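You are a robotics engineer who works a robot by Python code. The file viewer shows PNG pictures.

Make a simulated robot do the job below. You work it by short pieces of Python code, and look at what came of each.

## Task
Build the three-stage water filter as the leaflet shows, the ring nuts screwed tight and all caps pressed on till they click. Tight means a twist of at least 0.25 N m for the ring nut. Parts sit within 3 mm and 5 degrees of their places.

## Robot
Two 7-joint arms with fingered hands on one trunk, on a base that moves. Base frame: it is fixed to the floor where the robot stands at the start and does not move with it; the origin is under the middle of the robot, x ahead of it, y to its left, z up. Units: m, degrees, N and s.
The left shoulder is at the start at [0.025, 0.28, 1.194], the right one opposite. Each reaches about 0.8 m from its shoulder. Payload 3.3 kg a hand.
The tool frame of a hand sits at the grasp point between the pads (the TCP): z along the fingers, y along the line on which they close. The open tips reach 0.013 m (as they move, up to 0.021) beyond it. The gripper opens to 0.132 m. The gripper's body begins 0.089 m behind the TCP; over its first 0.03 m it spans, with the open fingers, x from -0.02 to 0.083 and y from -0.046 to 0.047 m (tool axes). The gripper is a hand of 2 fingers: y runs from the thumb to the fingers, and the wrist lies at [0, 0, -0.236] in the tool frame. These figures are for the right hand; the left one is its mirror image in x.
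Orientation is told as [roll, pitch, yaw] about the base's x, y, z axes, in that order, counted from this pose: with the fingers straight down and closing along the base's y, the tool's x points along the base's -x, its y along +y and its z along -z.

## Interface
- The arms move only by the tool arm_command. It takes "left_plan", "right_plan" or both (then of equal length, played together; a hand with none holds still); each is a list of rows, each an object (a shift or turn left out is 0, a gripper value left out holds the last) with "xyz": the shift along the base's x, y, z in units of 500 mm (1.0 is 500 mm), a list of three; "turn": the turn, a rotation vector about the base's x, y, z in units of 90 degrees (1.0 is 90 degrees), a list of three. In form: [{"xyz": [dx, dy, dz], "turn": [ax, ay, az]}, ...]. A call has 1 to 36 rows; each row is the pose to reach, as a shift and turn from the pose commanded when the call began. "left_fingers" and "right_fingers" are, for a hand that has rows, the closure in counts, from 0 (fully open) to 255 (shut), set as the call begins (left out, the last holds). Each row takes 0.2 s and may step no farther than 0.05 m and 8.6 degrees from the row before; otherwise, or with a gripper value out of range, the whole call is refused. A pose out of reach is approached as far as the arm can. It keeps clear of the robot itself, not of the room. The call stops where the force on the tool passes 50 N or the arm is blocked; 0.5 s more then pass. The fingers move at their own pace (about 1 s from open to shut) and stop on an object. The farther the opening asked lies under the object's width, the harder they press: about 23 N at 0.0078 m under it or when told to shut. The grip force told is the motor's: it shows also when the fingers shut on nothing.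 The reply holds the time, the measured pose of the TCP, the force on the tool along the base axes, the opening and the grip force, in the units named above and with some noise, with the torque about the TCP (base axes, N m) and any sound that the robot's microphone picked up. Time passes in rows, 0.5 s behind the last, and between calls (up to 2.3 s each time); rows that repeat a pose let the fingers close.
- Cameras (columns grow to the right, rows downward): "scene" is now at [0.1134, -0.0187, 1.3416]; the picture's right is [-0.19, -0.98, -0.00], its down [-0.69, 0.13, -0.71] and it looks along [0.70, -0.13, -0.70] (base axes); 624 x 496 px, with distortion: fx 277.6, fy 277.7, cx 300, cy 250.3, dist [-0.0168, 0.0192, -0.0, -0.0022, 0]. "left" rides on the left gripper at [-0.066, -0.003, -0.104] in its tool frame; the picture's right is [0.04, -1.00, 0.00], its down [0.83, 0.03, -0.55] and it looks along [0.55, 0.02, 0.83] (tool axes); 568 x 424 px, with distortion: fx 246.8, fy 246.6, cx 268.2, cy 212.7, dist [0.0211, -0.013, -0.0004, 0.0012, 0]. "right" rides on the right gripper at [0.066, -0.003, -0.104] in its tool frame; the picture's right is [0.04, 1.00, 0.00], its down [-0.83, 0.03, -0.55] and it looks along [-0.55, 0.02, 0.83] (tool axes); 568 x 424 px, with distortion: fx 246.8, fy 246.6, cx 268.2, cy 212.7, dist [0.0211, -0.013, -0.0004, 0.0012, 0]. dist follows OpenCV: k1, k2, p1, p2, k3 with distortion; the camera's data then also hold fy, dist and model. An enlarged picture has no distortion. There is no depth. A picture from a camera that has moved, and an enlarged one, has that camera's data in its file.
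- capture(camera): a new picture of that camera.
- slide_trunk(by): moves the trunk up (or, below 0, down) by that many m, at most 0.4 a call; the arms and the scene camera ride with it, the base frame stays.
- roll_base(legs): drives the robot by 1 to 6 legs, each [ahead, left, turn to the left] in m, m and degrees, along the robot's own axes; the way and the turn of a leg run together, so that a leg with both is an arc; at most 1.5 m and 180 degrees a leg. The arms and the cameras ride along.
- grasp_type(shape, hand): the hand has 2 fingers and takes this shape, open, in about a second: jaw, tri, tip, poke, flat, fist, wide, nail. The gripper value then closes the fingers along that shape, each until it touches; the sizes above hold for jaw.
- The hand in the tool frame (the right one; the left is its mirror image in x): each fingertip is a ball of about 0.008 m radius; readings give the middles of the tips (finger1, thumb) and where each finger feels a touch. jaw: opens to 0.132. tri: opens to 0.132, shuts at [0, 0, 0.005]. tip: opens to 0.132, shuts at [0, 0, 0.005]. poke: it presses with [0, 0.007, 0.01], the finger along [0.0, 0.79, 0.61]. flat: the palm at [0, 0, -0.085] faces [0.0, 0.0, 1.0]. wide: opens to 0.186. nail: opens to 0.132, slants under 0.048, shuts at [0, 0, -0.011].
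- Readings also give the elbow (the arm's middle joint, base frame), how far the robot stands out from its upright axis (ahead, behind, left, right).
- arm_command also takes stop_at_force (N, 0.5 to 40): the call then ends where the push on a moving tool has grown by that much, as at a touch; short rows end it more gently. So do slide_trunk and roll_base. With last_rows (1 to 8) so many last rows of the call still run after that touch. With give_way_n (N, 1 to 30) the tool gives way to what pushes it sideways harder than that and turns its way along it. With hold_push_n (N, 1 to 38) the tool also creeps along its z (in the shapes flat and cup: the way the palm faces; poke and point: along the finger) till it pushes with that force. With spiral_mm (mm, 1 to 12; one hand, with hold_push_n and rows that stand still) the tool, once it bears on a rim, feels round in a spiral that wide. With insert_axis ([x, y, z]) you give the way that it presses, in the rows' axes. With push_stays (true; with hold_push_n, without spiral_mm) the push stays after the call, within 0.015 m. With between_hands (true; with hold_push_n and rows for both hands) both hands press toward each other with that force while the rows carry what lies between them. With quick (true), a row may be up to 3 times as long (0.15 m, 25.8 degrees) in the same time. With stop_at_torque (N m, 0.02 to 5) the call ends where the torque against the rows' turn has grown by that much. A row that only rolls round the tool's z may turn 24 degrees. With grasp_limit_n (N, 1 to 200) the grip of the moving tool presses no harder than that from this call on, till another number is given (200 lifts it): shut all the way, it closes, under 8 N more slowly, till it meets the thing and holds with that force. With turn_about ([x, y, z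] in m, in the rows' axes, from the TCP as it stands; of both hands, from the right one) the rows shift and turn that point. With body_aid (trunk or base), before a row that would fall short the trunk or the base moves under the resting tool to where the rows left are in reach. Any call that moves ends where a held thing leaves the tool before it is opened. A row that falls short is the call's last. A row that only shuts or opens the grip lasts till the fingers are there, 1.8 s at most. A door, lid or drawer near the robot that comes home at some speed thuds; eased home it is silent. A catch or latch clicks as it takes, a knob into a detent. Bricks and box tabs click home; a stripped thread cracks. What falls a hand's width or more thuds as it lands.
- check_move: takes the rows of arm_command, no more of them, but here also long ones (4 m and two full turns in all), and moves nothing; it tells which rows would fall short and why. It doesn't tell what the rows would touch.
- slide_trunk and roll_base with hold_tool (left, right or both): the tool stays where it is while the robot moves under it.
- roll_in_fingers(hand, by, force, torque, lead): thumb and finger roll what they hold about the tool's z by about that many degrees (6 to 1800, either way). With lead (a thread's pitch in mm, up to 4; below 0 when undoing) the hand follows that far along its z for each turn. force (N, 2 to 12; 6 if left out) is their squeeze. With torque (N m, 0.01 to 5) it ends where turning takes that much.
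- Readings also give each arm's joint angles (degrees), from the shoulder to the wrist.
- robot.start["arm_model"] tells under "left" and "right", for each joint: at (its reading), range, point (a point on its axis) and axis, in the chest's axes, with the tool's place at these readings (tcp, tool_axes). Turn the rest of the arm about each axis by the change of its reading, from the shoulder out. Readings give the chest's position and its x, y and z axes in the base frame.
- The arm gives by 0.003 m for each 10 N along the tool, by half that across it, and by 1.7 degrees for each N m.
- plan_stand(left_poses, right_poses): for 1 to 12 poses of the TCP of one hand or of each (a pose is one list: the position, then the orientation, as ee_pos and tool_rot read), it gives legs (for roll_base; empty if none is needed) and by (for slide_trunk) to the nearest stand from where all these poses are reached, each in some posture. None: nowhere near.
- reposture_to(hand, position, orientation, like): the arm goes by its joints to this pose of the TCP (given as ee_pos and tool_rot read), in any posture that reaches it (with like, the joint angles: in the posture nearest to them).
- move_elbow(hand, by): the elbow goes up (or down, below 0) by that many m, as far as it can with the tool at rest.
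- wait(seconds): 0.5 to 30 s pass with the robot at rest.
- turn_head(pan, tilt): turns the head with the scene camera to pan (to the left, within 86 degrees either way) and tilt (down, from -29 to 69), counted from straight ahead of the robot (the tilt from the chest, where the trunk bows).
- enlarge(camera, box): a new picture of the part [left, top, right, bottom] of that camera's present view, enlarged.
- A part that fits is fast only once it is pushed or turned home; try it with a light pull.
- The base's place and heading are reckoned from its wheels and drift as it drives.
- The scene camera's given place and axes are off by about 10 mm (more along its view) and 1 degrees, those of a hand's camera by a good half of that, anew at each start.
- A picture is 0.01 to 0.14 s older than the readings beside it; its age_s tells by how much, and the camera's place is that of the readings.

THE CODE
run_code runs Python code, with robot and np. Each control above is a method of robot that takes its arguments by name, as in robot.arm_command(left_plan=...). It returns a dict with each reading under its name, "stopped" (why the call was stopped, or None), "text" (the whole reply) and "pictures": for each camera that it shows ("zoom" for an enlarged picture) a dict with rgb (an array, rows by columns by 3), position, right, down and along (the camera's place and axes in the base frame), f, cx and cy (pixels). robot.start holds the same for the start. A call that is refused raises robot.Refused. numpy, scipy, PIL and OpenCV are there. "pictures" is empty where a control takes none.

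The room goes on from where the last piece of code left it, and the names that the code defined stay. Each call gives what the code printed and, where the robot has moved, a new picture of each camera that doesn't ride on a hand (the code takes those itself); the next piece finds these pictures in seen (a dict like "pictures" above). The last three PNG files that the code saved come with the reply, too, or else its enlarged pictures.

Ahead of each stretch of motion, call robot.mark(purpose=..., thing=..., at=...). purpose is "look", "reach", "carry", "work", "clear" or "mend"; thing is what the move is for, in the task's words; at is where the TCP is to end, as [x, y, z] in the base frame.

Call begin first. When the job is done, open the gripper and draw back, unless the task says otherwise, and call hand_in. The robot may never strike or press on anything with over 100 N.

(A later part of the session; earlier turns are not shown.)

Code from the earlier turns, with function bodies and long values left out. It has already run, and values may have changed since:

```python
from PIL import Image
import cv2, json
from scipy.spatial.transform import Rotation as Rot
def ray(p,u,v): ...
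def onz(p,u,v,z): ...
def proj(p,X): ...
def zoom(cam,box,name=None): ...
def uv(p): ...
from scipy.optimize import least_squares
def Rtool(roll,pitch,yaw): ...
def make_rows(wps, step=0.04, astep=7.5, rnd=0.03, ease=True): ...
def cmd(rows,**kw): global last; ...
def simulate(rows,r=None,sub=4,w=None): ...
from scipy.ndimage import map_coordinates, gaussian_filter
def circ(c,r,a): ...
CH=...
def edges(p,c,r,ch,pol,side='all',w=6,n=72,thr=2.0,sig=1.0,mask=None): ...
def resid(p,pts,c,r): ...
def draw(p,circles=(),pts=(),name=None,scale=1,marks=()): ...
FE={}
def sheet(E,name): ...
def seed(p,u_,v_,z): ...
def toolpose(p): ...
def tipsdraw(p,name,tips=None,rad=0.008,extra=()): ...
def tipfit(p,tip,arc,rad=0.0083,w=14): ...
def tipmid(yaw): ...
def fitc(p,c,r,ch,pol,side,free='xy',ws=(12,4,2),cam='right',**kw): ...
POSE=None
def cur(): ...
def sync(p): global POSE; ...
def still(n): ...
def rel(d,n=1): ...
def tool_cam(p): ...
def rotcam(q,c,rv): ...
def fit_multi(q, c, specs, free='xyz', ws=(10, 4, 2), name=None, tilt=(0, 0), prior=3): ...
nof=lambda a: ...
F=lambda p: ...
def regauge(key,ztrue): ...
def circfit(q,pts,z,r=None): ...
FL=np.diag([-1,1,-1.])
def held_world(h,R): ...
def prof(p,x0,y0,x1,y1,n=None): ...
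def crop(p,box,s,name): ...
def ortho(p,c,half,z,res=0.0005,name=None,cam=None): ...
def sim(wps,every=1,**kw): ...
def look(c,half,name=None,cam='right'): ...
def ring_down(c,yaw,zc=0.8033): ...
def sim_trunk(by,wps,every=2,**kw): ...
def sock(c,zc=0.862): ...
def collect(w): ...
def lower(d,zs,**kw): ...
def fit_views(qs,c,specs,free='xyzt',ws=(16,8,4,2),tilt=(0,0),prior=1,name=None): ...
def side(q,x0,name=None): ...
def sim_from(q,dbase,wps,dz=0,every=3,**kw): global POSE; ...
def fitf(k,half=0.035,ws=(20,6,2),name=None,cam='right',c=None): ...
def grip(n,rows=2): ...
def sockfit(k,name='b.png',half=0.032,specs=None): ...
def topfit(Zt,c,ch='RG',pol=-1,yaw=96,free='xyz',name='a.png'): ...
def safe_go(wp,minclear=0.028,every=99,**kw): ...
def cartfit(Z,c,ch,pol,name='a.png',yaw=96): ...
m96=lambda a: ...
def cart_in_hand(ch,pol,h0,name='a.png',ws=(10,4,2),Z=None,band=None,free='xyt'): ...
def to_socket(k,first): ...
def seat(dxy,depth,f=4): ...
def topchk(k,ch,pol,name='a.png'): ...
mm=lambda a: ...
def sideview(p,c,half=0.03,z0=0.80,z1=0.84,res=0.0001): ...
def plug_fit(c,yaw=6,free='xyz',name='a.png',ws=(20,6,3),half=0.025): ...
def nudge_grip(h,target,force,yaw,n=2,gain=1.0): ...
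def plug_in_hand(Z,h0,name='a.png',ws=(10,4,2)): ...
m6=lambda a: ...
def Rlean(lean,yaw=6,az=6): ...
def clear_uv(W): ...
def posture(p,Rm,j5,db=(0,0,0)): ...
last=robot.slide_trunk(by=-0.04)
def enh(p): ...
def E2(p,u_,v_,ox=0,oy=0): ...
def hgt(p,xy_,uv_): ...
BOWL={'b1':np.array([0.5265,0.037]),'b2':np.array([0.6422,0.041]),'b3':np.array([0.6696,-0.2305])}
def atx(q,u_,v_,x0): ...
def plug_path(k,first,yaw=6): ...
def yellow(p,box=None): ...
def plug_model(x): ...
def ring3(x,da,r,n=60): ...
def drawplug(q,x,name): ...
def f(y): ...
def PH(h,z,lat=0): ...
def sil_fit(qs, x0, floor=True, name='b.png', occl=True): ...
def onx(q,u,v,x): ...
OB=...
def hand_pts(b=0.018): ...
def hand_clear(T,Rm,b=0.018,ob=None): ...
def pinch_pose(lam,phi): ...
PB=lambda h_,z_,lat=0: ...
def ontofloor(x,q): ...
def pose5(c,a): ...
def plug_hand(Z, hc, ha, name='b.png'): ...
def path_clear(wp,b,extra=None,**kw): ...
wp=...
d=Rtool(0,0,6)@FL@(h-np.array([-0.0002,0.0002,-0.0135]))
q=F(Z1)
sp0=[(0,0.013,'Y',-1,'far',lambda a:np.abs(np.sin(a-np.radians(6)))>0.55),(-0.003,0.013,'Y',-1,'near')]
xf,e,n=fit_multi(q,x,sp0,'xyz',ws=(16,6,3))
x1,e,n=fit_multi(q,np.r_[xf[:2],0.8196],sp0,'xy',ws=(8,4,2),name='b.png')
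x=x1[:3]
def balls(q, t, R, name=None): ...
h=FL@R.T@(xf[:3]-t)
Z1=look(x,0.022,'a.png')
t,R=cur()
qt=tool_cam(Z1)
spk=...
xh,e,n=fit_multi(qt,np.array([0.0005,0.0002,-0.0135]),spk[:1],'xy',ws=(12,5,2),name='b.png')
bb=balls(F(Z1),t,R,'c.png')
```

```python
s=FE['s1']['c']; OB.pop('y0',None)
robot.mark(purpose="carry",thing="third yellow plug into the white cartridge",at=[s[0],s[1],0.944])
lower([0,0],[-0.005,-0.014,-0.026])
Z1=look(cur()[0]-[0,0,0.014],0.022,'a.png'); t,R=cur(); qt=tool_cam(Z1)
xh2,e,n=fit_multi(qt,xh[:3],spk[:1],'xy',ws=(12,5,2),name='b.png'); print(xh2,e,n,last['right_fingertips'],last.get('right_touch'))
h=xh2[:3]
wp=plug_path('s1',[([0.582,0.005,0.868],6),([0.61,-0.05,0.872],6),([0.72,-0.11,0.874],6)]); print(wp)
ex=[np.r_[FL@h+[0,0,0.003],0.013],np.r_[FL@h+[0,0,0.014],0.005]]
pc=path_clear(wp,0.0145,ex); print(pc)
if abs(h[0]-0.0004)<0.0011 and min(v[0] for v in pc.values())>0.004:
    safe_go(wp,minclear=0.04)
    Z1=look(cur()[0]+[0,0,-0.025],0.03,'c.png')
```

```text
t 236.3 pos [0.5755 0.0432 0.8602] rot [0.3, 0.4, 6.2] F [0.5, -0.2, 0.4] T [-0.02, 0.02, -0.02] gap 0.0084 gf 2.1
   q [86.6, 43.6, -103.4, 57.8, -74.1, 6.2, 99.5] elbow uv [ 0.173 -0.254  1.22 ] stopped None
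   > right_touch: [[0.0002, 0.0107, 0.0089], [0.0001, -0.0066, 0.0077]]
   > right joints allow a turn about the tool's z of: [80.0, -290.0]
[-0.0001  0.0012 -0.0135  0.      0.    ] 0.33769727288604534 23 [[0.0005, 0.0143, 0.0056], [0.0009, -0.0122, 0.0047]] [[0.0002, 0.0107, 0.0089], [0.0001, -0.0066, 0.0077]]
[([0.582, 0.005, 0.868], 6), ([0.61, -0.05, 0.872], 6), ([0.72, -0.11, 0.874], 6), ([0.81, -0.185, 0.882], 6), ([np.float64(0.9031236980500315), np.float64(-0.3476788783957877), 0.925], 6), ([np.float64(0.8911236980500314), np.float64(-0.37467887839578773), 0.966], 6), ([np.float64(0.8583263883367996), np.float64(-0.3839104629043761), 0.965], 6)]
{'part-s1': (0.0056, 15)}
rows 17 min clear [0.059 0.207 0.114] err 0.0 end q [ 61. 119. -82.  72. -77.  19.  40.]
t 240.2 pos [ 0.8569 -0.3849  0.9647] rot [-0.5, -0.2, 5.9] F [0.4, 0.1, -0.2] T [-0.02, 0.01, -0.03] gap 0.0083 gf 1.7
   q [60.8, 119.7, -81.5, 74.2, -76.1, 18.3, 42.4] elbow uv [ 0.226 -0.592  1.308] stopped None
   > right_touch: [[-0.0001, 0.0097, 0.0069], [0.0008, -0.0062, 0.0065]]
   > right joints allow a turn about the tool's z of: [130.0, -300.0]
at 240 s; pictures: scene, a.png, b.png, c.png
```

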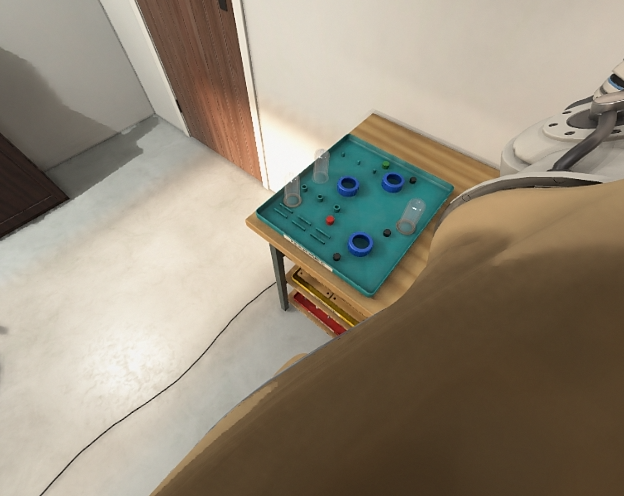

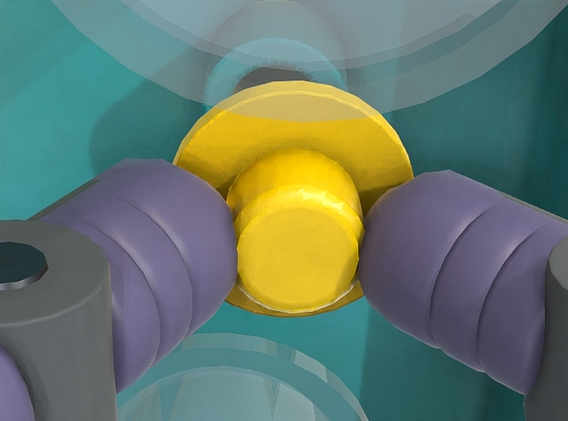

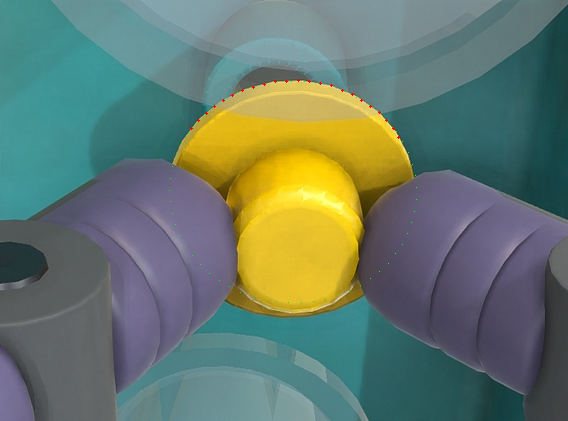

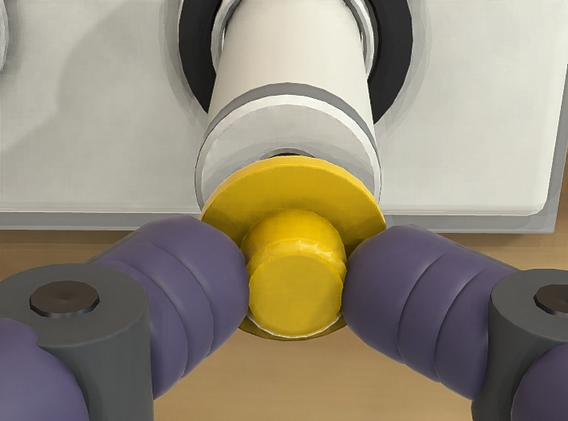

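```python
t,R=cur(); q=F(Z1); PLBG='light'
xh,tiph=plug_in_hand(Z1,np.r_[h,0,0],name='a.png')
tip=t+R@FL@tiph; ya=np.radians(6)
scw=[(-0.0052,0.014,'L',1,'near',lambda a:np.abs(np.sin(a-ya))<0.9)]
xc,e,n=fit_multi(q,np.array([s[0],s[1],0.9285]),scw,'xy',ws=(14,6,3),name='b.png'); print(xc[:3],e,n,'tip',tip,'d',xc[:2]-tip[:2])
xc3,e,n=fit_multi(q,xc[:3],[(-0.0052,0.014,'L',1,'near',lambda a:np.abs(np.sin(a-ya))<0.97)],'xyz',ws=(4,2)); print(xc3[:3],e,n)
draw(q,[(xc[:3],0.0062),(xc[:3],0.013),(np.r_[tip[:2],0.9285],0.0046)],name='c.png');
```

```text
flange [ 0.0002  0.0013 -0.0135] tilt [-4.027  2.09 ] tip [-0.0004  0.0004 -0.0275] 0.36 46
[ 0.8578 -0.3846  0.9285] 0.15090430636955027 26 tip [ 0.8574 -0.3848  0.9375] d [0.0004 0.0002]
[ 0.8578 -0.3846  0.9286] 0.126952969187275 30
at 240 s; pictures: a.png, b.png, c.png
```

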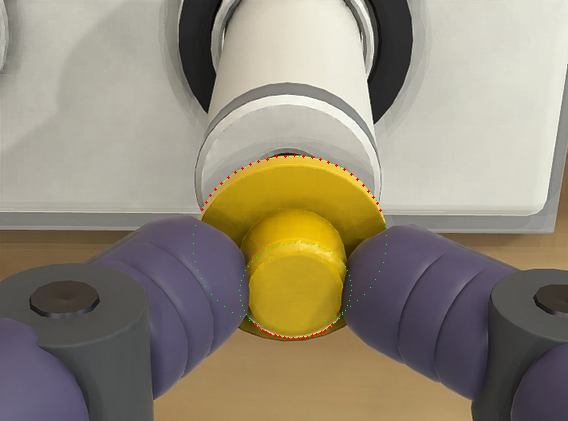

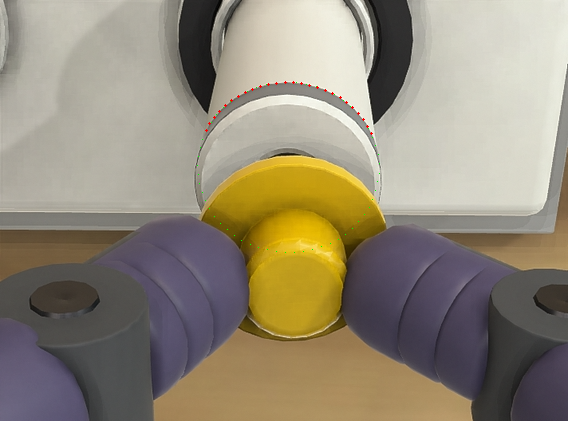

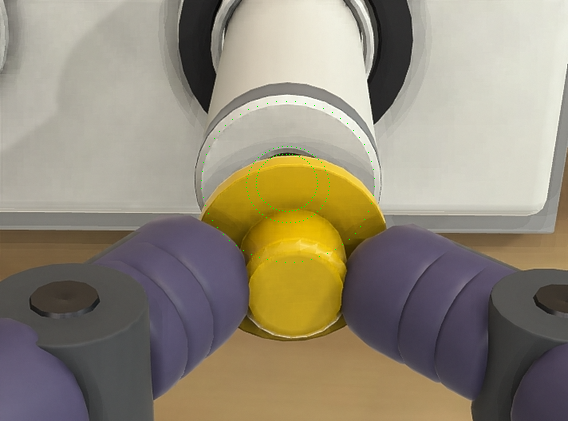

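```python
r=lower([0.0002,0.0],[0.004,0.008,0.011,0.013])
if r['right_wrist_force'][2]<2:
    t,R=cur(); robot.mark(purpose="work",thing="third yellow plug: press home",at=(t-[0,0,0.009]).tolist())
    lower([-0.0001,-0.0004],[0.004,0.008,0.0105,0.0105])
Z1=look(cur()[0]+[0,0,-0.017],0.03,'a.png'); t,R=cur(); q=F(Z1); print(t)
xh,tiph=plug_in_hand(Z1,np.r_[h,0,0],name='b.png'); print(t+R@FL@xh[:3])
xc,e,n=fit_multi(q,np.array([s[0],s[1],0.9285]),scw,'xy',ws=(14,6,3)); print(xc[:3],e,n)
```

```text
t 241.2 pos [ 0.8594 -0.3842  0.9524] rot [-0.4, 0.0, 5.9] F [1.1, 0.8, 0.4] T [-0.01, -0.02, 0.0] gap 0.0083 gf 1.9
   q [55.4, 119.2, -84.5, 75.2, -68.4, 22.2, 45.7] elbow uv [ 0.229 -0.584  1.312] stopped None
   > right_touch: [[0.0003, 0.0102, 0.0071], [0.0006, -0.0061, 0.0055]]
   > right joints allow a turn about the tool's z of: [130.0, -300.0]
t 242.1 pos [ 0.8579 -0.3859  0.9448] rot [0.0, -0.2, 5.9] F [-0.5, -0.1, 7.3] T [0.09, 0.02, 0.0] gap 0.0089 gf 1.7
   q [56.7, 118.9, -86.8, 75.2, -66.8, 21.9, 45.9] elbow uv [ 0.227 -0.582  1.309] stopped None
   > right_touch: [[0.0, 0.0139, 0.0134], [0.0017, -0.0079, 0.0071]]
   > right joints allow a turn about the tool's z of: [130.0, -300.0]
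[ 0.8593 -0.3865  0.9446]
flange [ 0.0002  0.0012 -0.0135] tilt [-0.4255  5.3638] tip [-0.0011  0.0011 -0.0274] 0.58 45
[ 0.8594 -0.3852  0.9311]
[ 0.8583 -0.3856  0.9285] 0.11614318096989618 26
at 242 s; pictures: scene, a.png, b.png
```

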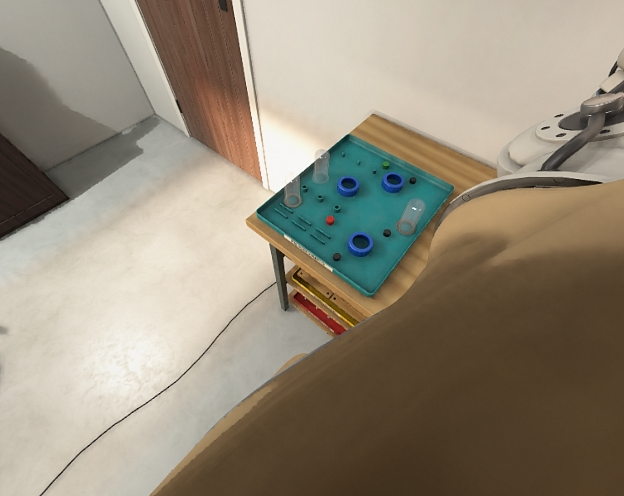

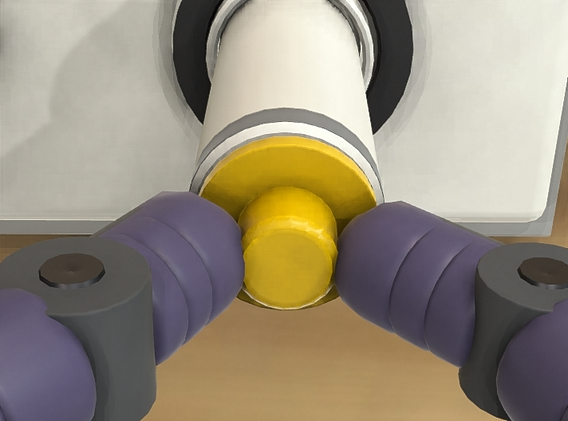

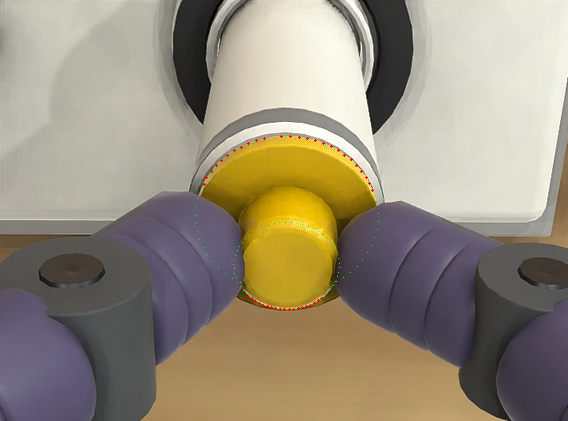

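```python
Sx=zoom('scene',[245,120,465,300],'a.png')
im=ortho(Sx,np.array([0.63,-0.09]),0.23,0.822,res=0.0005,cam='scene'); Image.fromarray(im).save('b.png'); print(im.shape)
for k,b in BOWL.items():
    for yaw in (6,45,96,-45):
        for z in (0.833,0.87):
            print(k,yaw,z,[ (lambda o:(o[0].tolist(),o[1],o[2].min()))(posture([b[0],b[1],z],Rtool(0,0,yaw),j5)) for j5 in (-75,)])
```

```text
(920, 920, 3)
b1 6 0.833 [([79.0, 39.0, -95.0, 60.0, -75.0, -2.0, 105.0], True, np.float64(0.2))]
b1 6 0.87 [([88.0, 41.0, -104.0, 66.0, -75.0, 4.0, 111.0], True, np.float64(0.168))]
b1 45 0.833 [([79.0, 39.0, -95.0, 60.0, -75.0, -2.0, 66.0], True, np.float64(0.2))]
b1 45 0.87 [([88.0, 41.0, -104.0, 66.0, -75.0, 4.0, 72.0], True, np.float64(0.168))]
b1 96 0.833 [([79.0, 39.0, -95.0, 60.0, -75.0, -2.0, 15.0], True, np.float64(0.2))]
b1 96 0.87 [([88.0, 41.0, -104.0, 66.0, -75.0, 4.0, 21.0], True, np.float64(0.168))]
b1 -45 0.833 [([79.0, 39.0, -95.0, 60.0, -75.0, -2.0, 156.0], True, np.float64(0.2))]
b1 -45 0.87 [([88.0, 41.0, -104.0, 66.0, -75.0, 4.0, 162.0], True, np.float64(0.168))]
b2 6 0.833 [([79.0, 34.0, -96.0, 17.0, -75.0, 9.0, 69.0], False, np.float64(0.209))]
b2 6 0.87 [([86.0, 39.0, -109.0, 33.0, -75.0, 16.0, 81.0], True, np.float64(0.18))]
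b2 45 0.833 [([79.0, 30.0, -100.0, 10.0, -75.0, 14.0, 28.0], False, np.float64(0.214))]
b2 45 0.87 [([86.0, 39.0, -109.0, 33.0, -75.0, 16.0, 42.0], True, np.float64(0.18))]
b2 96 0.833 [([79.0, 30.0, -100.0, 10.0, -75.0, 14.0, -23.0], False, np.float64(0.214))]
b2 96 0.87 [([86.0, 39.0, -109.0, 33.0, -75.0, 16.0, -9.0], True, np.float64(0.18))]
b2 -45 0.833 [([79.0, 34.0, -96.0, 17.0, -75.0, 9.0, 120.0], False, np.float64(0.209))]
b2 -45 0.87 [([86.0, 39.0, -109.0, 33.0, -75.0, 16.0, 132.0], True, np.float64(0.18))]
b3 6 0.833 [([125.0, 104.0, -142.0, 110.0, -75.0, -14.0, 92.0], True, np.float64(0.063))]
b3 6 0.87 [([95.0, 102.0, -111.0, 115.0, -75.0, -8.0, 97.0], True, np.float64(0.092))]
b3 45 0.833 [([125.0, 104.0, -142.0, 110.0, -75.0, -14.0, 53.0], True, np.float64(0.063))]
b3 45 0.87 [([95.0, 102.0, -111.0, 115.0, -75.0, -8.0, 58.0], True, np.float64(0.092))]
b3 96 0.833 [([125.0, 104.0, -142.0, 110.0, -75.0, -14.0, 2.0], True, np.float64(0.063))]
b3 96 0.87 [([95.0, 102.0, -111.0, 115.0, -75.0, -8.0, 7.0], True, np.float64(0.092))]
b3 -45 0.833 [([125.0, 104.0, -142.0, 110.0, -75.0, -14.0, 143.0], True, np.float64(0.063))]
b3 -45 0.87 [([95.0, 102.0, -111.0, 115.0, -75.0, -8.0, 148.0], True, np.float64(0.093))]
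at 242 s; pictures: a.png, b.png
```

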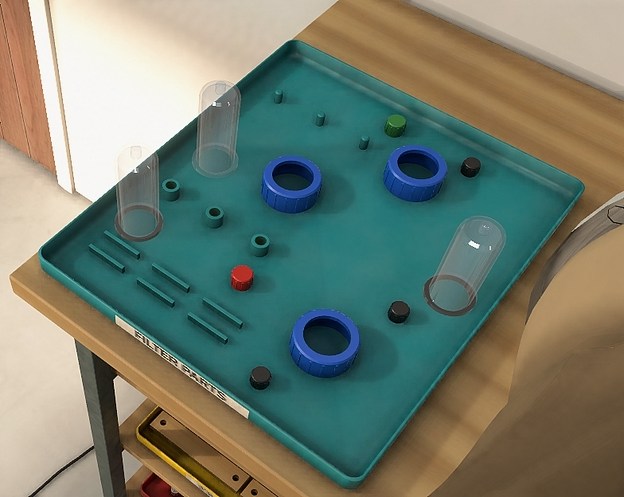

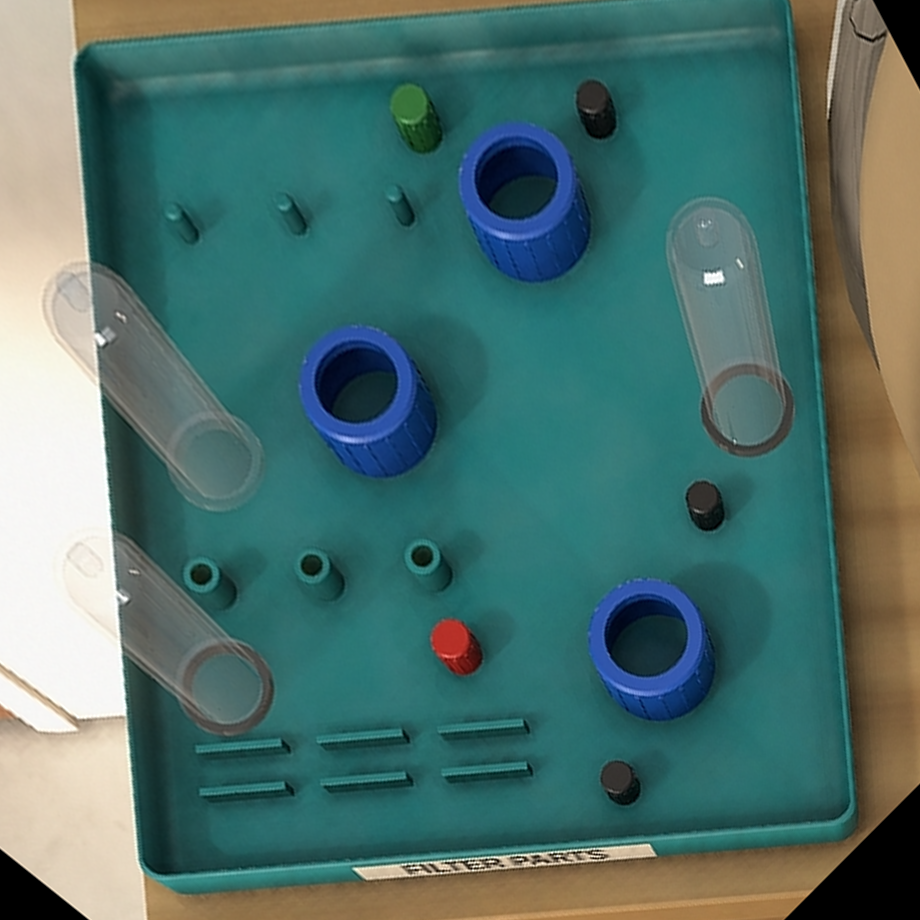

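```python
def RL(lean,yaw): return Rlean(lean,yaw,yaw)
print((-RL(15,6)[:,2]).round(2))
def pp(p_,Rm,j5s=(-75,-55),db=(0,0,0)):
    out=[]
    for j5 in j5s:
        o=posture(p_,Rm,j5,db); out.append('%s %s shelf %.3f leaf %.3f'%(o[0].astype(int).tolist(),'ok' if o[1] else 'NO',o[2][0],o[2][2]))
    return ' | '.join(out)
for k in ('s1','s2','s3'):
    c=FE[k]['c']
    for lean in (0,8,15):
        for z in (0.985,0.895):
            print(k,lean,z,pp([c[0],c[1],z],RL(lean,8)))
for k,b in BOWL.items():
    for lean,yaw in ((0,8),(8,8),(8,50),(15,8),(15,50)):
        print(k,lean,yaw,pp([b[0],b[1],0.843],RL(lean,yaw)))
```

```text
[-0.26 -0.03  0.97]
s1 0 0.985 [53, 120, -77, 73, -75, 23, 41] ok shelf 0.042 leaf 0.155 | [35, 123, -79, 79, -55, 33, 52] ok shelf 0.020 leaf 0.180
s1 0 0.895 [85, 114, -102, 67, -75, 9, 36] ok shelf 0.115 leaf 0.098 | [57, 114, -98, 74, -55, 23, 49] ok shelf 0.074 leaf 0.133
s1 8 0.985 [66, 126, -79, 87, -75, 9, 47] ok shelf 0.053 leaf 0.149 | [46, 129, -82, 91, -55, 19, 56] ok shelf 0.029 leaf 0.164
s1 8 0.895 [94, 123, -101, 81, -75, -6, 40] ok shelf 0.134 leaf 0.082 | [68, 121, -101, 86, -55, 7, 51] ok shelf 0.084 leaf 0.126
s1 15 0.985 [74, 130, -81, 97, -75, -2, 51] ok shelf 0.066 leaf 0.140 | [53, 133, -83, 100, -55, 7, 59] ok shelf 0.041 leaf 0.143
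s1 15 0.895 [101, 129, -102, 91, -75, -17, 42] ok shelf 0.153 leaf 0.059 | [76, 126, -103, 95, -55, -5, 52] ok shelf 0.103 leaf 0.108
s2 0 0.985 [59, 124, -88, 63, -75, 26, 25] ok shelf 0.047 leaf 0.153 | [45, 127, -94, 71, -55, 37, 38] ok shelf 0.029 leaf 0.175
s2 0 0.895 [87, 120, -106, 56, -75, 12, 19] ok shelf 0.120 leaf 0.095 | [67, 119, -111, 65, -55, 27, 35] ok shelf 0.087 leaf 0.127
s2 8 0.985 [71, 133, -86, 78, -75, 11, 31] ok shelf 0.058 leaf 0.149 | [54, 134, -93, 84, -55, 22, 41] ok shelf 0.038 leaf 0.160
s2 8 0.895 [95, 131, -100, 72, -75, -4, 23] ok shelf 0.140 leaf 0.075 | [75, 129, -108, 78, -55, 11, 36] ok shelf 0.102 leaf 0.115
s2 15 0.985 [79, 139, -85, 89, -75, 0, 33] ok shelf 0.070 leaf 0.135 | [62, 140, -93, 93, -55, 11, 42] ok shelf 0.053 leaf 0.138
s2 15 0.895 [102, 139, -98, 82, -75, -15, 23] ok shelf 0.159 leaf 0.048 | [82, 136, -107, 87, -55, -1, 35] ok shelf 0.124 leaf 0.094
s3 0 0.985 [62, 121, -105, 39, -75, 40, 4] ok shelf 0.063 leaf 0.138 | [52, 125, -110, 53, -55, 47, 22] ok shelf 0.047 leaf 0.160
s3 0 0.895 [95, 112, -130, 18, -75, 33, -6] ok shelf 0.141 leaf 0.073 | [76, 119, -127, 45, -55, 38, 19] ok shelf 0.110 leaf 0.108
s3 8 0.985 [73, 135, -92, 60, -75, 17, 11] ok shelf 0.062 leaf 0.146 | [60, 136, -103, 69, -55, 30, 25] ok shelf 0.048 leaf 0.163
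s3 8 0.895 [96, 133, -100, 52, -75, 1, 1] ok shelf 0.142 leaf 0.071 | [79, 132, -115, 62, -55, 19, 19] ok shelf 0.115 leaf 0.104
s3 15 0.985 [82, 144, -87, 73, -75, 4, 13] ok shelf 0.072 leaf 0.130 | [67, 144, -100, 79, -55, 17, 25] ok shelf 0.061 leaf 0.141
s3 15 0.895 [103, 143, -93, 65, -75, -12, 1] ok shelf 0.161 leaf 0.045 | [85, 141, -109, 73, -55, 6, 17] ok shelf 0.136 leaf 0.084
b1 0 8 [82, 40, -97, 62, -75, 0, 105] ok shelf 0.191 leaf 0.205 | [-84, 144, 49, 70, -55, 16, 120] ok shelf 0.160 leaf 0.218
b1 8 8 [84, 37, -104, 67, -75, -6, 113] ok shelf 0.191 leaf 0.210 | [-81, 149, 43, 74, -55, 11, 128] ok shelf 0.166 leaf 0.223
b1 8 50 [78, 44, -91, 75, -75, -14, 70] ok shelf 0.191 leaf 0.197 | [-83, 141, 51, 81, -55, 2, 83] ok shelf 0.149 leaf 0.215
b1 15 8 [87, 33, -111, 70, -75, -8, 121] ok shelf 0.196 leaf 0.216 | [-80, 155, 38, 77, -55, 8, 135] ok shelf 0.179 leaf 0.225
b1 15 50 [75, 46, -89, 84, -75, -24, 76] ok shelf 0.195 leaf 0.191 | [-83, 140, 51, 89, -55, -10, 89] ok shelf 0.147 leaf 0.214
b2 0 8 [80, 31, -106, 14, -75, 18, 69] NO shelf 0.213 leaf 0.214 | [-89, 141, 45, 44, -55, 30, 98] ok shelf 0.172 leaf 0.213
b2 8 8 [79, 42, -94, 43, -75, -5, 84] ok shelf 0.193 leaf 0.201 | [-86, 141, 44, 56, -55, 18, 106] ok shelf 0.160 leaf 0.214
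b2 8 50 [72, 50, -77, 53, -75, -14, 40] ok shelf 0.193 leaf 0.183 | [-87, 132, 54, 63, -55, 9, 60] ok shelf 0.146 leaf 0.203
b2 15 8 [79, 43, -96, 52, -75, -14, 92] ok shelf 0.192 leaf 0.200 | [-84, 143, 40, 62, -55, 10, 113] ok shelf 0.159 leaf 0.217
b2 15 50 [60, 54, -60, 66, -75, -28, 43] ok shelf 0.210 leaf 0.163 | [91, 53, -119, 74, -55, -6, 63] ok shelf 0.143 leaf 0.192
b3 0 8 [118, 103, -135, 111, -75, -12, 91] ok shelf 0.152 leaf 0.072 | [35, 99, -69, 113, -55, -6, 96] ok shelf 0.091 leaf 0.127
b3 8 8 [118, 101, -138, 119, -75, -23, 100] ok shelf 0.149 leaf 0.076 | [17, 99, -54, 120, -55, -18, 105] ok shelf 0.087 leaf 0.133
b3 8 50 [120, 111, -134, 119, -75, -23, 49] ok shelf 0.175 leaf 0.044 | [72, 103, -104, 121, -55, -19, 53] ok shelf 0.108 leaf 0.105
b3 15 8 [121, 97, -146, 124, -75, -32, 110] ok shelf 0.143 leaf 0.088 | [-17, 100, -25, 125, -55, -28, 114] ok shelf 0.084 leaf 0.144
b3 15 50 [123, 120, -134, 125, -75, -33, 45] ok shelf 0.204 leaf 0.014 | [93, 109, -122, 126, -55, -29, 49] ok shelf 0.134 leaf 0.071
at 242 s; pictures: none, as the robot has not moved
```

```python
OB['s1']=(s[0],s[1],0.0145,0.9315); OB['s1k']=(s[0],s[1],0.007,0.9415); OB['capA']=(0.815,-0.152,0.011,0.818); OB['green']=(0.803,-0.063,0.011,0.818)
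b=BOWL['b3']; OB['b3']=(b[0],b[1],0.0205,0.8935); OB['b3n']=(b[0],b[1],0.0055,0.902)
RB=RL(12,7); t,R=cur()
BALL=np.array([0.0005,0.0002,-0.005])
Tb=np.array([b[0],b[1],0.840])-RB@FL@BALL
ax=np.array([np.cos(np.radians(7)),np.sin(np.radians(7)),0])
wp=[(t+[0.002,0,0.012],R),([0.897,-0.37,0.957],R),([0.89,-0.30,0.905],RL(6,7)),([0.80,-0.222,0.875],RB),(Tb+ax*0.05+[0,0,0.008],RB),(Tb,RB)]
print(path_clear(wp,0.0365,rnd=0.02)); o=sim(wp,rnd=0.02)
```

```text
{'s1': (0.0144, 0), 'b3': (0.0078, 10)}
0 [ 52. 116. -83.  68. -69.  25.  43.] 0.0 [0.054 0.214 0.147] [ 0.236 -0.571  1.311]
1 [ 47. 109. -79.  59. -69.  26.  41.] 0.0 [0.065 0.247 0.139] [ 0.25  -0.54   1.296]
2 [ 51. 107. -81.  64. -65.  19.  47.] 0.0 [0.075 0.257 0.132] [ 0.253 -0.537  1.285]
3 [ 54. 106. -83.  71. -62.  13.  54.] 0.0 [0.082 0.266 0.127] [ 0.255 -0.533  1.277]
4 [ 56. 106. -83.  82. -60.   5.  63.] 0.0 [0.083 0.265 0.125] [ 0.254 -0.535  1.276]
5 [ 57. 104. -83.  90. -61.  -2.  72.] 0.0 [0.087 0.272 0.123] [ 0.256 -0.53   1.271]
6 [ 58. 102. -83.  98. -62.  -9.  80.] 0.0 [0.093 0.284 0.12 ] [ 0.259 -0.52   1.264]
7 [ 57. 101. -84. 106. -62. -14.  88.] 0.0 [0.095 0.287 0.119] [ 0.259 -0.517  1.262]
8 [ 57. 100. -86. 114. -62. -19.  97.] 0.0 [0.1   0.296 0.117] [ 0.261 -0.511  1.257]
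9 [ 56.  97. -86. 122. -64. -24. 106.] 0.0 [0.107 0.308 0.115] [ 0.262 -0.5    1.25 ]
10 [ 56.  96. -87. 124. -65. -26. 110.] 0.0 [0.111 0.315 0.114] [ 0.263 -0.495  1.245]
11 min clear [0.054 0.214 0.114] every row is in reach
at 242 s; pictures: scene
```

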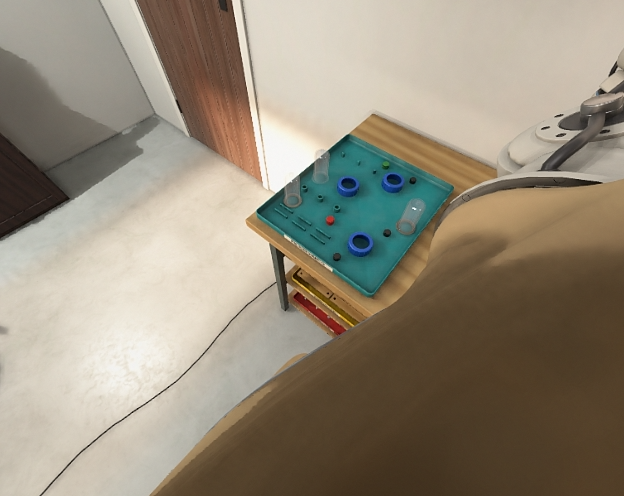

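```python
def go2(pre,wp,post=(),minclear=0.03,step=0.04,astep=7.5,rnd=0.02,hold=0,**kw):
    # pre: small shifts played first as own rows; wp: way points from there; post: absolute points as own rows
    global POSE
    t,R=cur(); keep=POSE
    rows=[{'xyz':(np.array(d)/0.5).tolist()} for d in pre]; d0=np.array(pre[-1],float) if len(pre) else np.zeros(3)
    POSE=(last,t+d0,R)
    try: rr=make_rows(wp,step,astep,rnd)
    finally: POSE=keep
    for r_ in rr: r_['xyz']=(np.array(r_['xyz'])+d0/0.5).tolist()
    rows+=rr; rows+=[{'xyz':((np.array(p_)-t)/0.5).tolist(),'turn':rr[-1]['turn']} for p_ in post]; rows+=[rows[-1]]*hold
    o=simulate(rows); mc=np.min([a[2] for a in o],0); err=max(a[1] for a in o); txt=robot.check_move(right_plan=rows)['text'].split('\n')[0]
    print('rows',len(rows),'min clear',mc.round(3),'err',round(err,4),'end q',o[-1][0].round(0),txt)
    if mc.min()<minclear or err>0.003 or 'every row is in reach' not in txt: raise RuntimeError('not moved')
    return cmd(rows,**kw)
robot.mark(purpose="reach",thing="first clear bowl",at=Tb.tolist())
go2([(0,0,0.004),(0.002,0,0.010)],wp[1:-1]+[(Tb+ax*0.012+[0,0,0.002],RB)],post=[Tb+ax*0.003,Tb],right_fingers=140)
p=robot.capture(camera='right')['pictures']['right']; sync(p); t,R=cur(); print(t-Tb)
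draw(F(p),[([b[0],b[1],0.8043],0.0245),([b[0],b[1],0.8935],0.016),([b[0],b[1],0.902],0.005)],name='a.png',scale=2);
```

```text
rows 15 min clear [0.054 0.202 0.114] err 0.0 end q [ 56.  96. -87. 124. -65. -26. 110.] every row is in reach
t 245.6 pos [ 0.6689 -0.23    0.8426] rot [0.0, -11.7, 7.1] F [0.6, -0.8, 0.1] T [-0.06, -0.01, 0.0] gap 0.0595 gf 0.2
   q [52.2, 95.8, -83.7, 124.0, -64.5, -25.4, 109.3] elbow uv [ 0.263 -0.493  1.247] stopped None
   > right joints allow a turn about the tool's z of: [60.0, -280.0]
[-0.0002 -0.0001 -0.0017]
at 246 s; pictures: scene, a.png
```

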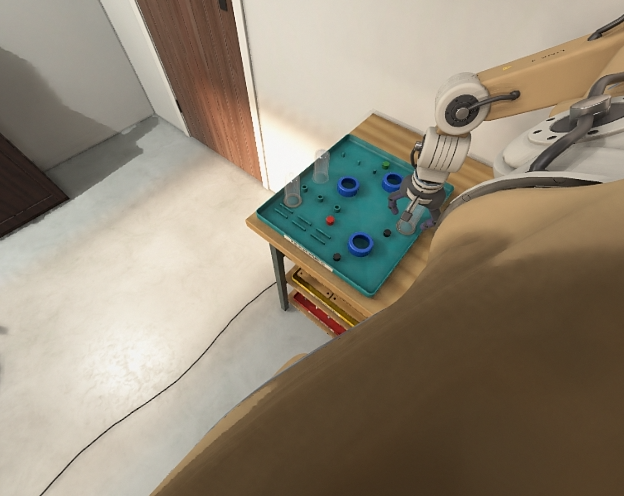

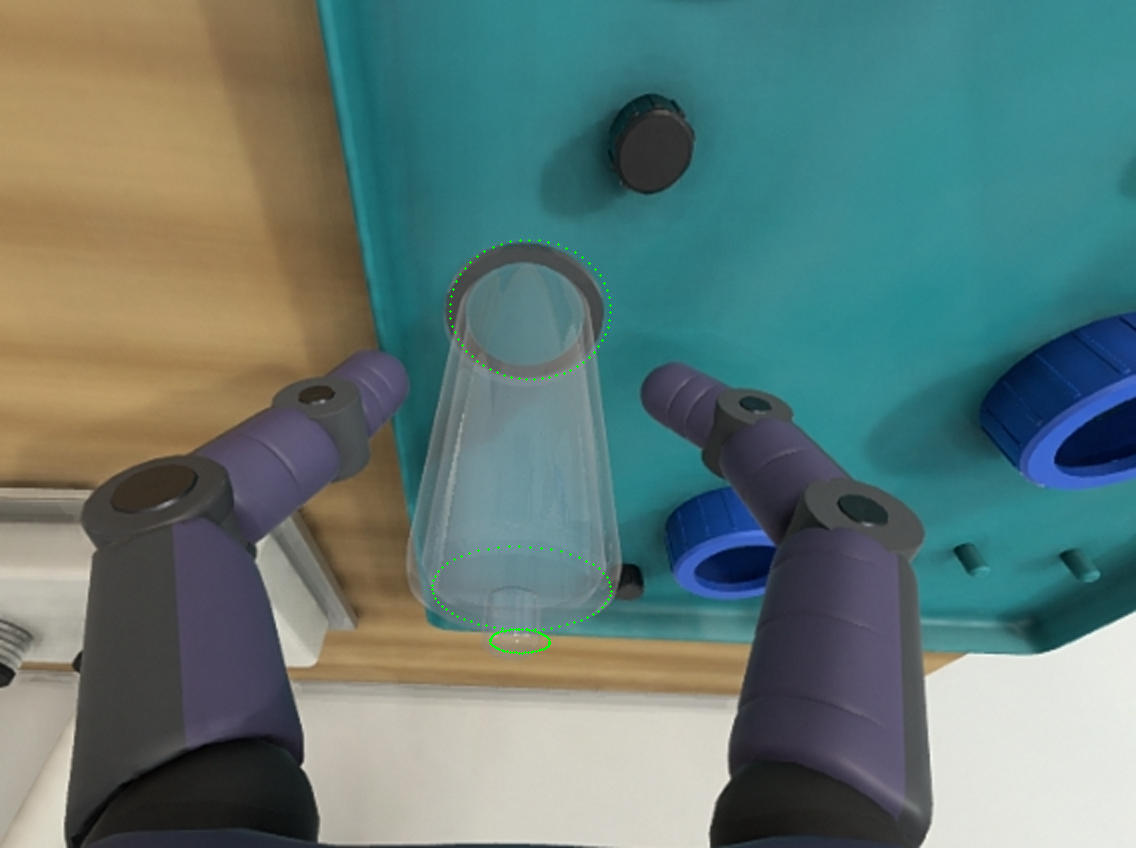

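```python
Zb=zoom('right',[116,110,410,330],'a.png'); sync(Zb)
Zf=look([b[0],b[1],0.806],0.028,'b.png')
Zt=look([b[0],b[1],0.892],0.022,'c.png')
```

```text
at 246 s; pictures: a.png, b.png, c.png
```

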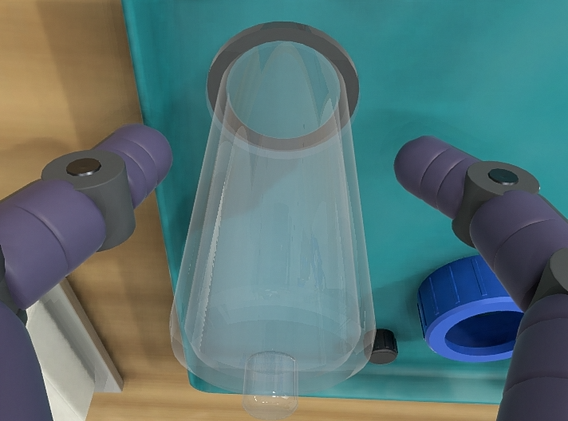

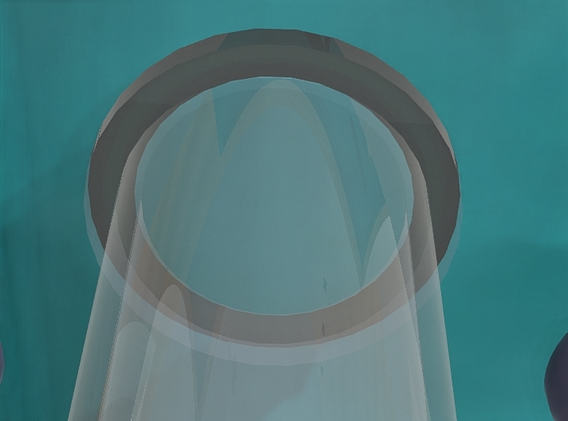

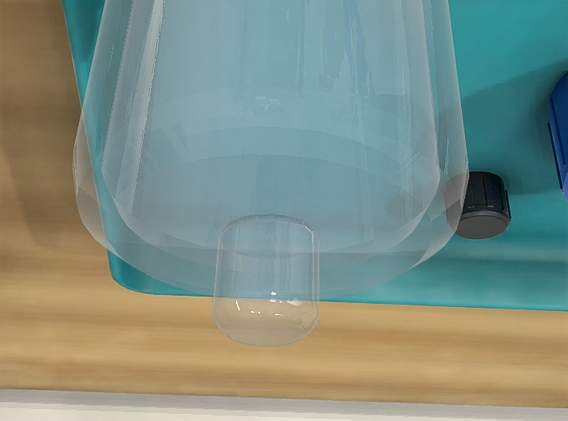

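```python
print(CH)
q=F(Zf); t,R=cur()
def fit_circle_r(q,c,r,ch,pol,side,ws=(10,4,2),mask=None):
    c=np.array(c,float)
    for w in ws:
        P_=edges(q,c,r,ch,pol,side,w=w,mask=mask)
        s_=least_squares(lambda y:resid(q,P_,np.r_[y[:2],c[2]],y[2]),np.r_[c[:2],r],x_scale=0.001,loss='soft_l1',f_scale=0.4); c[:2]=s_.x[:2]; r=s_.x[2]
    return c,r,np.median(np.abs(s_.fun)),P_
ci,ri,e,P1=fit_circle_r(q,[b[0],b[1]-0.001,0.8043],0.018,'L',-1,'all',ws=(12,5,2)); print(ci,ri,e)
co,ro,e,P2=fit_circle_r(q,ci,0.0245,'G',1,'all'); print(co,ro,e)
draw(q,[(ci,ri),(co,ro),(co+[0,0,0.003],ro)],[P1,P2],'a.png')
q2=F(Zt); cb=(ci+co)/2
# nipple and top: lateral extremes
for nm,(uL,vL),(uR,vR) in [('body',(73,163),(468,168)),('inner',(102,170),(439,175)),('nip top',(213,316),(320,318)),('nip base',(217,238),(319,240))]:
    o,dL=ray(q2,uL,vL); o,dR=ray(q2,uR,vR); dm=(dL/np.linalg.norm(dL)+dR/np.linalg.norm(dR))/2
    k=((cb[:2]-o[:2])@dm[:2])/(dm[:2]@dm[:2]); X=o+dm*k
    print(nm,X,'r',np.linalg.norm(X-o)*np.sin(np.arccos(dL@dR/np.linalg.norm(dL)/np.linalg.norm(dR))/2))
draw(q2,[(np.r_[cb[:2],0.8865],0.0205),(np.r_[cb[:2],0.8925],0.0145),(np.r_[cb[:2],0.8925],0.005),(np.r_[cb[:2],0.901],0.005)],name='b.png')
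print('in tool',FL@R.T@(np.r_[cb[:2],(t+R@FL@BALL)[2]]-t))
```

```text
{'B': [0, 0, 1.0], 'G': [0, 1.0, 0], 'R': [1.0, 0, 0], 'Y': [0.7, 0.3, -1], 'RG': [1, -1.0, 0], 'L': [0.33, 0.34, 0.33], 'BG': [0, -1.0, 1], 'GR': [-1.0, 1, 0]}
[ 0.6704 -0.2319  0.8043] 0.01822124759719765 0.15596349792462472
[ 0.6704 -0.2319  0.8043] 0.024166511946330304 0.2400223593445961
body [ 0.6704 -0.2318  0.8868] r 0.02004469628376262
inner [ 0.6704 -0.2318  0.8876] r 0.01709963539763151
nip top [ 0.6703 -0.2317  0.9021] r 0.004905531918656848
nip base [ 0.6704 -0.2319  0.8947] r 0.00496942812920629
in tool [ 0.0013 -0.0012 -0.0052]
at 246 s; pictures: a.png, b.png
```

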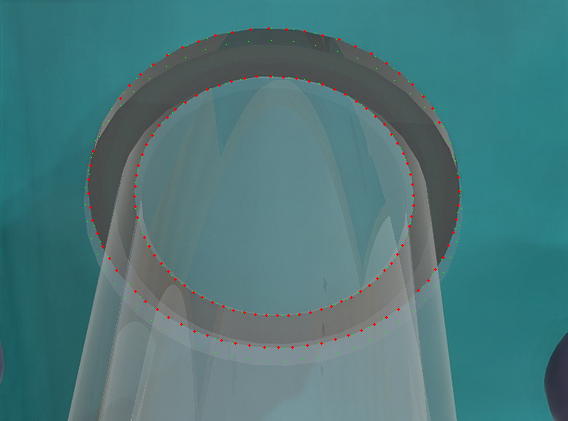

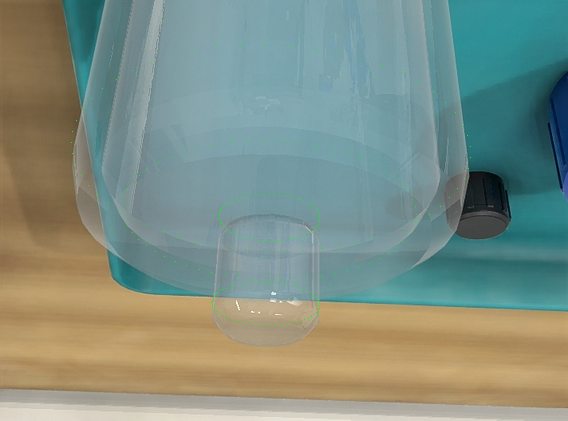

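```python
def nudge(dw,force,n=2):
    return cmd(rel(dw)*n,right_fingers=255,grasp_limit_n=force)
B=t+R@FL@BALL; dw=np.r_[cb[:2]-B[:2],0]; print(dw)
nudge(dw,7)
print(last['right_fingertips'],last.get('right_touch'))
Zf=look([cb[0],cb[1],0.806],0.028,'b.png'); t,R=cur(); q=F(Zf)
spb=[(0,0.0182,'L',-1,'all'),(0,0.0242,'G',1,'all')]
xb,e,n=fit_multi(q,cb,spb,'xy',ws=(8,4,2),name='a.png'); print(xb,e,n)
hb=R.T@(xb[:3]-t); hab=R.T@np.array([0,0,1.]); print('bottom in tool',hb,'axis at ball height',FL@R.T@(np.r_[xb[:2],(t+R@FL@BALL)[2]]-t))
Zt=look([cb[0],cb[1],0.892],0.022,'c.png')
```

```text
[ 0.001  -0.0013  0.    ]
t 247.2 pos [ 0.6695 -0.2312  0.8424] rot [0.0, -11.7, 7.1] F [0.0, -0.7, 1.0] T [0.01, -0.03, -0.01] gap 0.0347 gf 7.1
   q [52.1, 96.0, -83.8, 123.9, -64.2, -25.4, 109.0] elbow uv [ 0.263 -0.493  1.247] stopped None
   > right_touch: [[-0.001, 0.0204, 0.0047], [0.0018, -0.0188, 0.0052]]
   > right joints allow a turn about the tool's z of: [60.0, -280.0]
[[-0.0004, 0.0263, 0.0048], [-0.0001, -0.025, 0.0056]] [[-0.001, 0.0204, 0.0047], [0.0018, -0.0188, 0.0052]]
[ 0.6703 -0.2311  0.8043  0.      0.    ] 0.9637220577057042 9
bottom in tool [ 0.0059 -0.0009  0.0387] axis at ball height [ 0.001  -0.0009 -0.0051]
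at 247 s; pictures: scene, b.png, a.png, c.png
```

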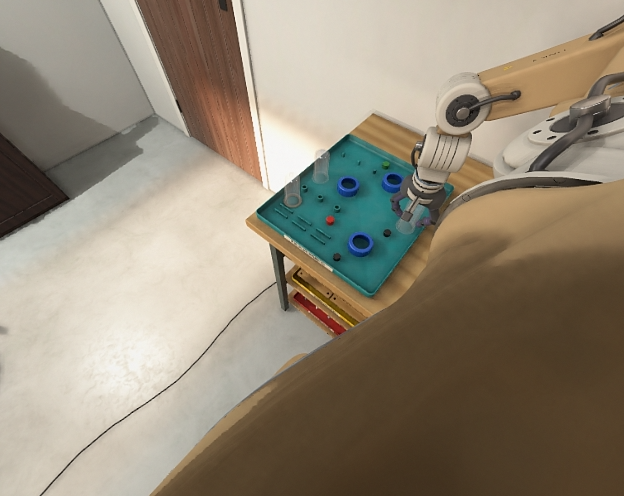

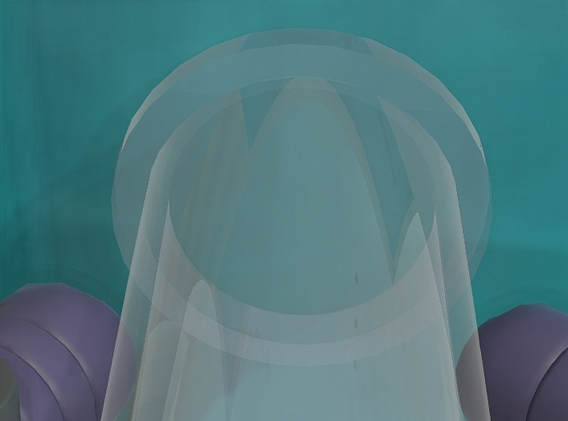

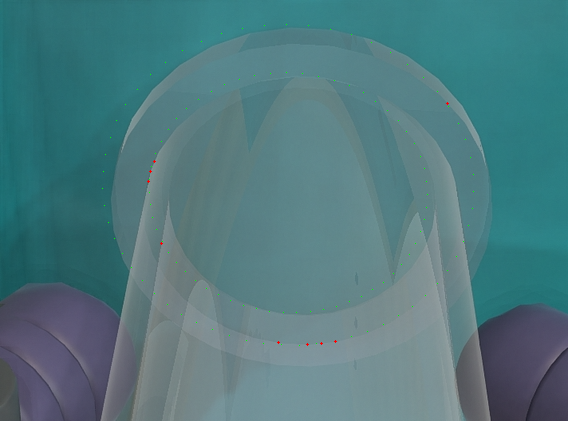

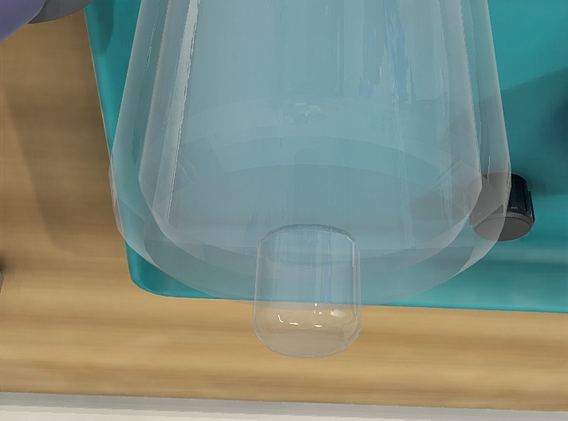

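```python
from scipy.optimize import minimize
def gradim(q,sig=1.2):
    im=q['rgb'].astype(float); return [np.stack([gaussian_filter(im[...,k],sig,order=o) for k in range(3)],-1) for o in ((0,1),(1,0))]
def curve_score(q,G,X,X2,cap=1.5):
    u=proj(q,X); t_=proj(q,X2)-u; t_/=np.linalg.norm(t_,axis=1)[:,None]+1e-12; H_,W_=G[0].shape[:2]
    ok=(u[:,0]>2)&(u[:,0]<W_-3)&(u[:,1]>2)&(u[:,1]<H_-3)
    g=np.stack([map_coordinates(G[0][...,k],[u[:,1],u[:,0]],order=1)*t_[:,1]-map_coordinates(G[1][...,k],[u[:,1],u[:,0]],order=1)*t_[:,0] for k in range(3)],1)
    return np.sum(np.tanh(np.linalg.norm(g,axis=1)/cap)*ok),u[ok]
def body_curves(q,x,circles,lines):
    Rm=Rot.from_rotvec([x[3],x[4],0]).as_matrix(); o=Rm.T@(q['position']-x[:3]); a0=np.arctan2(o[1],o[0]); D=np.hypot(o[0],o[1]); A=[];B_=[]
    for z_,r_,lo,hi in circles:
        a=np.radians(np.arange(lo,hi+.1,4.)); a=np.r_[a0+a,a0-a]; A.append(circ([0,0,z_],r_,a)); B_.append(circ([0,0,z_],r_,a+0.01))
    for z0,r0,z1,r1,n in lines:
        for sg in (1,-1):
            f_=np.linspace(0,1,n); r_=r0+(r1-r0)*f_; a=a0+sg*np.arccos(r_/D); X=np.stack([r_*np.cos(a),r_*np.sin(a),z0+(z1-z0)*f_],1); A.append(X); B_.append(X+(X[-1]-X[0])*0.01)
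    return np.vstack(A)@Rm.T+x[:3],np.vstack(B_)@Rm.T+x[:3]
def body_fit(qs,x0,circles,lines,free='xy',rng=0.003,name='a.png',sigs=(2.5,1.2),cap=1.5):
    x0=np.array(x0,float); idx=[i for i,k in enumerate('xyztt') if k in free]; sc_=np.array([.001,.001,.001,.015,.015]); x=x0.copy()
    for si,sig in enumerate(sigs):
        Gs=[gradim(q,sig) for q in qs]
        S_=lambda y:sum(curve_score(q,G,*body_curves(q,y,circles,lines),cap*1.2/sig)[0] for q,G in zip(qs,Gs))
        if si==0 and rng:
            g=np.arange(-rng,rng+1e-6,0.0004); x=max((x0+[a,b_,0,0,0] for a in g for b_ in g),key=S_)
        def f(d):
            y=x.copy(); y[idx]+=d*sc_[idx]; return -S_(y)
        r_=minimize(f,np.zeros(len(idx)),method='Nelder-Mead',options={'initial_simplex':np.vstack([np.zeros(len(idx)),np.eye(len(idx))*0.35]),'xatol':0.02,'fatol':0.02,'maxfev':500}); x[idx]+=r_.x*sc_[idx]
    ims=[]
    for q in qs:
        im=np.ascontiguousarray(q['rgb'].copy())
        for u in proj(q,body_curves(q,x,circles,lines)[0]):
            if np.all(np.abs(u)<3000): cv2.circle(im,(int(round(u[0])),int(round(u[1]))),0,(255,0,0),-1)
        ims.append(im)
    if name: Image.fromarray(np.hstack(ims)).save(name)
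    return x,-r_.fun
BC=[(0,0.024,2,178),(0.003,0.024,2,178),(0,0.018,2,178)]
BL=[(0.004,0.020,0.080,0.020,50),(0.004,0.017,0.080,0.017,25),(0.0905,0.0049,0.097,0.0049,10)]
qs=[F(Zf),F(Zt)]
xb,sc1=body_fit(qs,np.r_[cb,0,0],BC,BL,'xy'); print(xb,sc1)
xb2,sc1=body_fit(qs,xb,BC,BL,'xyzt',rng=0,name='b.png'); print(xb2[:3],np.degrees(xb2[3:]),sc1)
```

```text
[ 0.6702 -0.2292  0.8043  0.      0.    ] 315.41162781377227
[ 0.67   -0.2294  0.8048] [-0.1899  0.3698] 322.72315693405267
at 247 s; pictures: a.png, b.png
```

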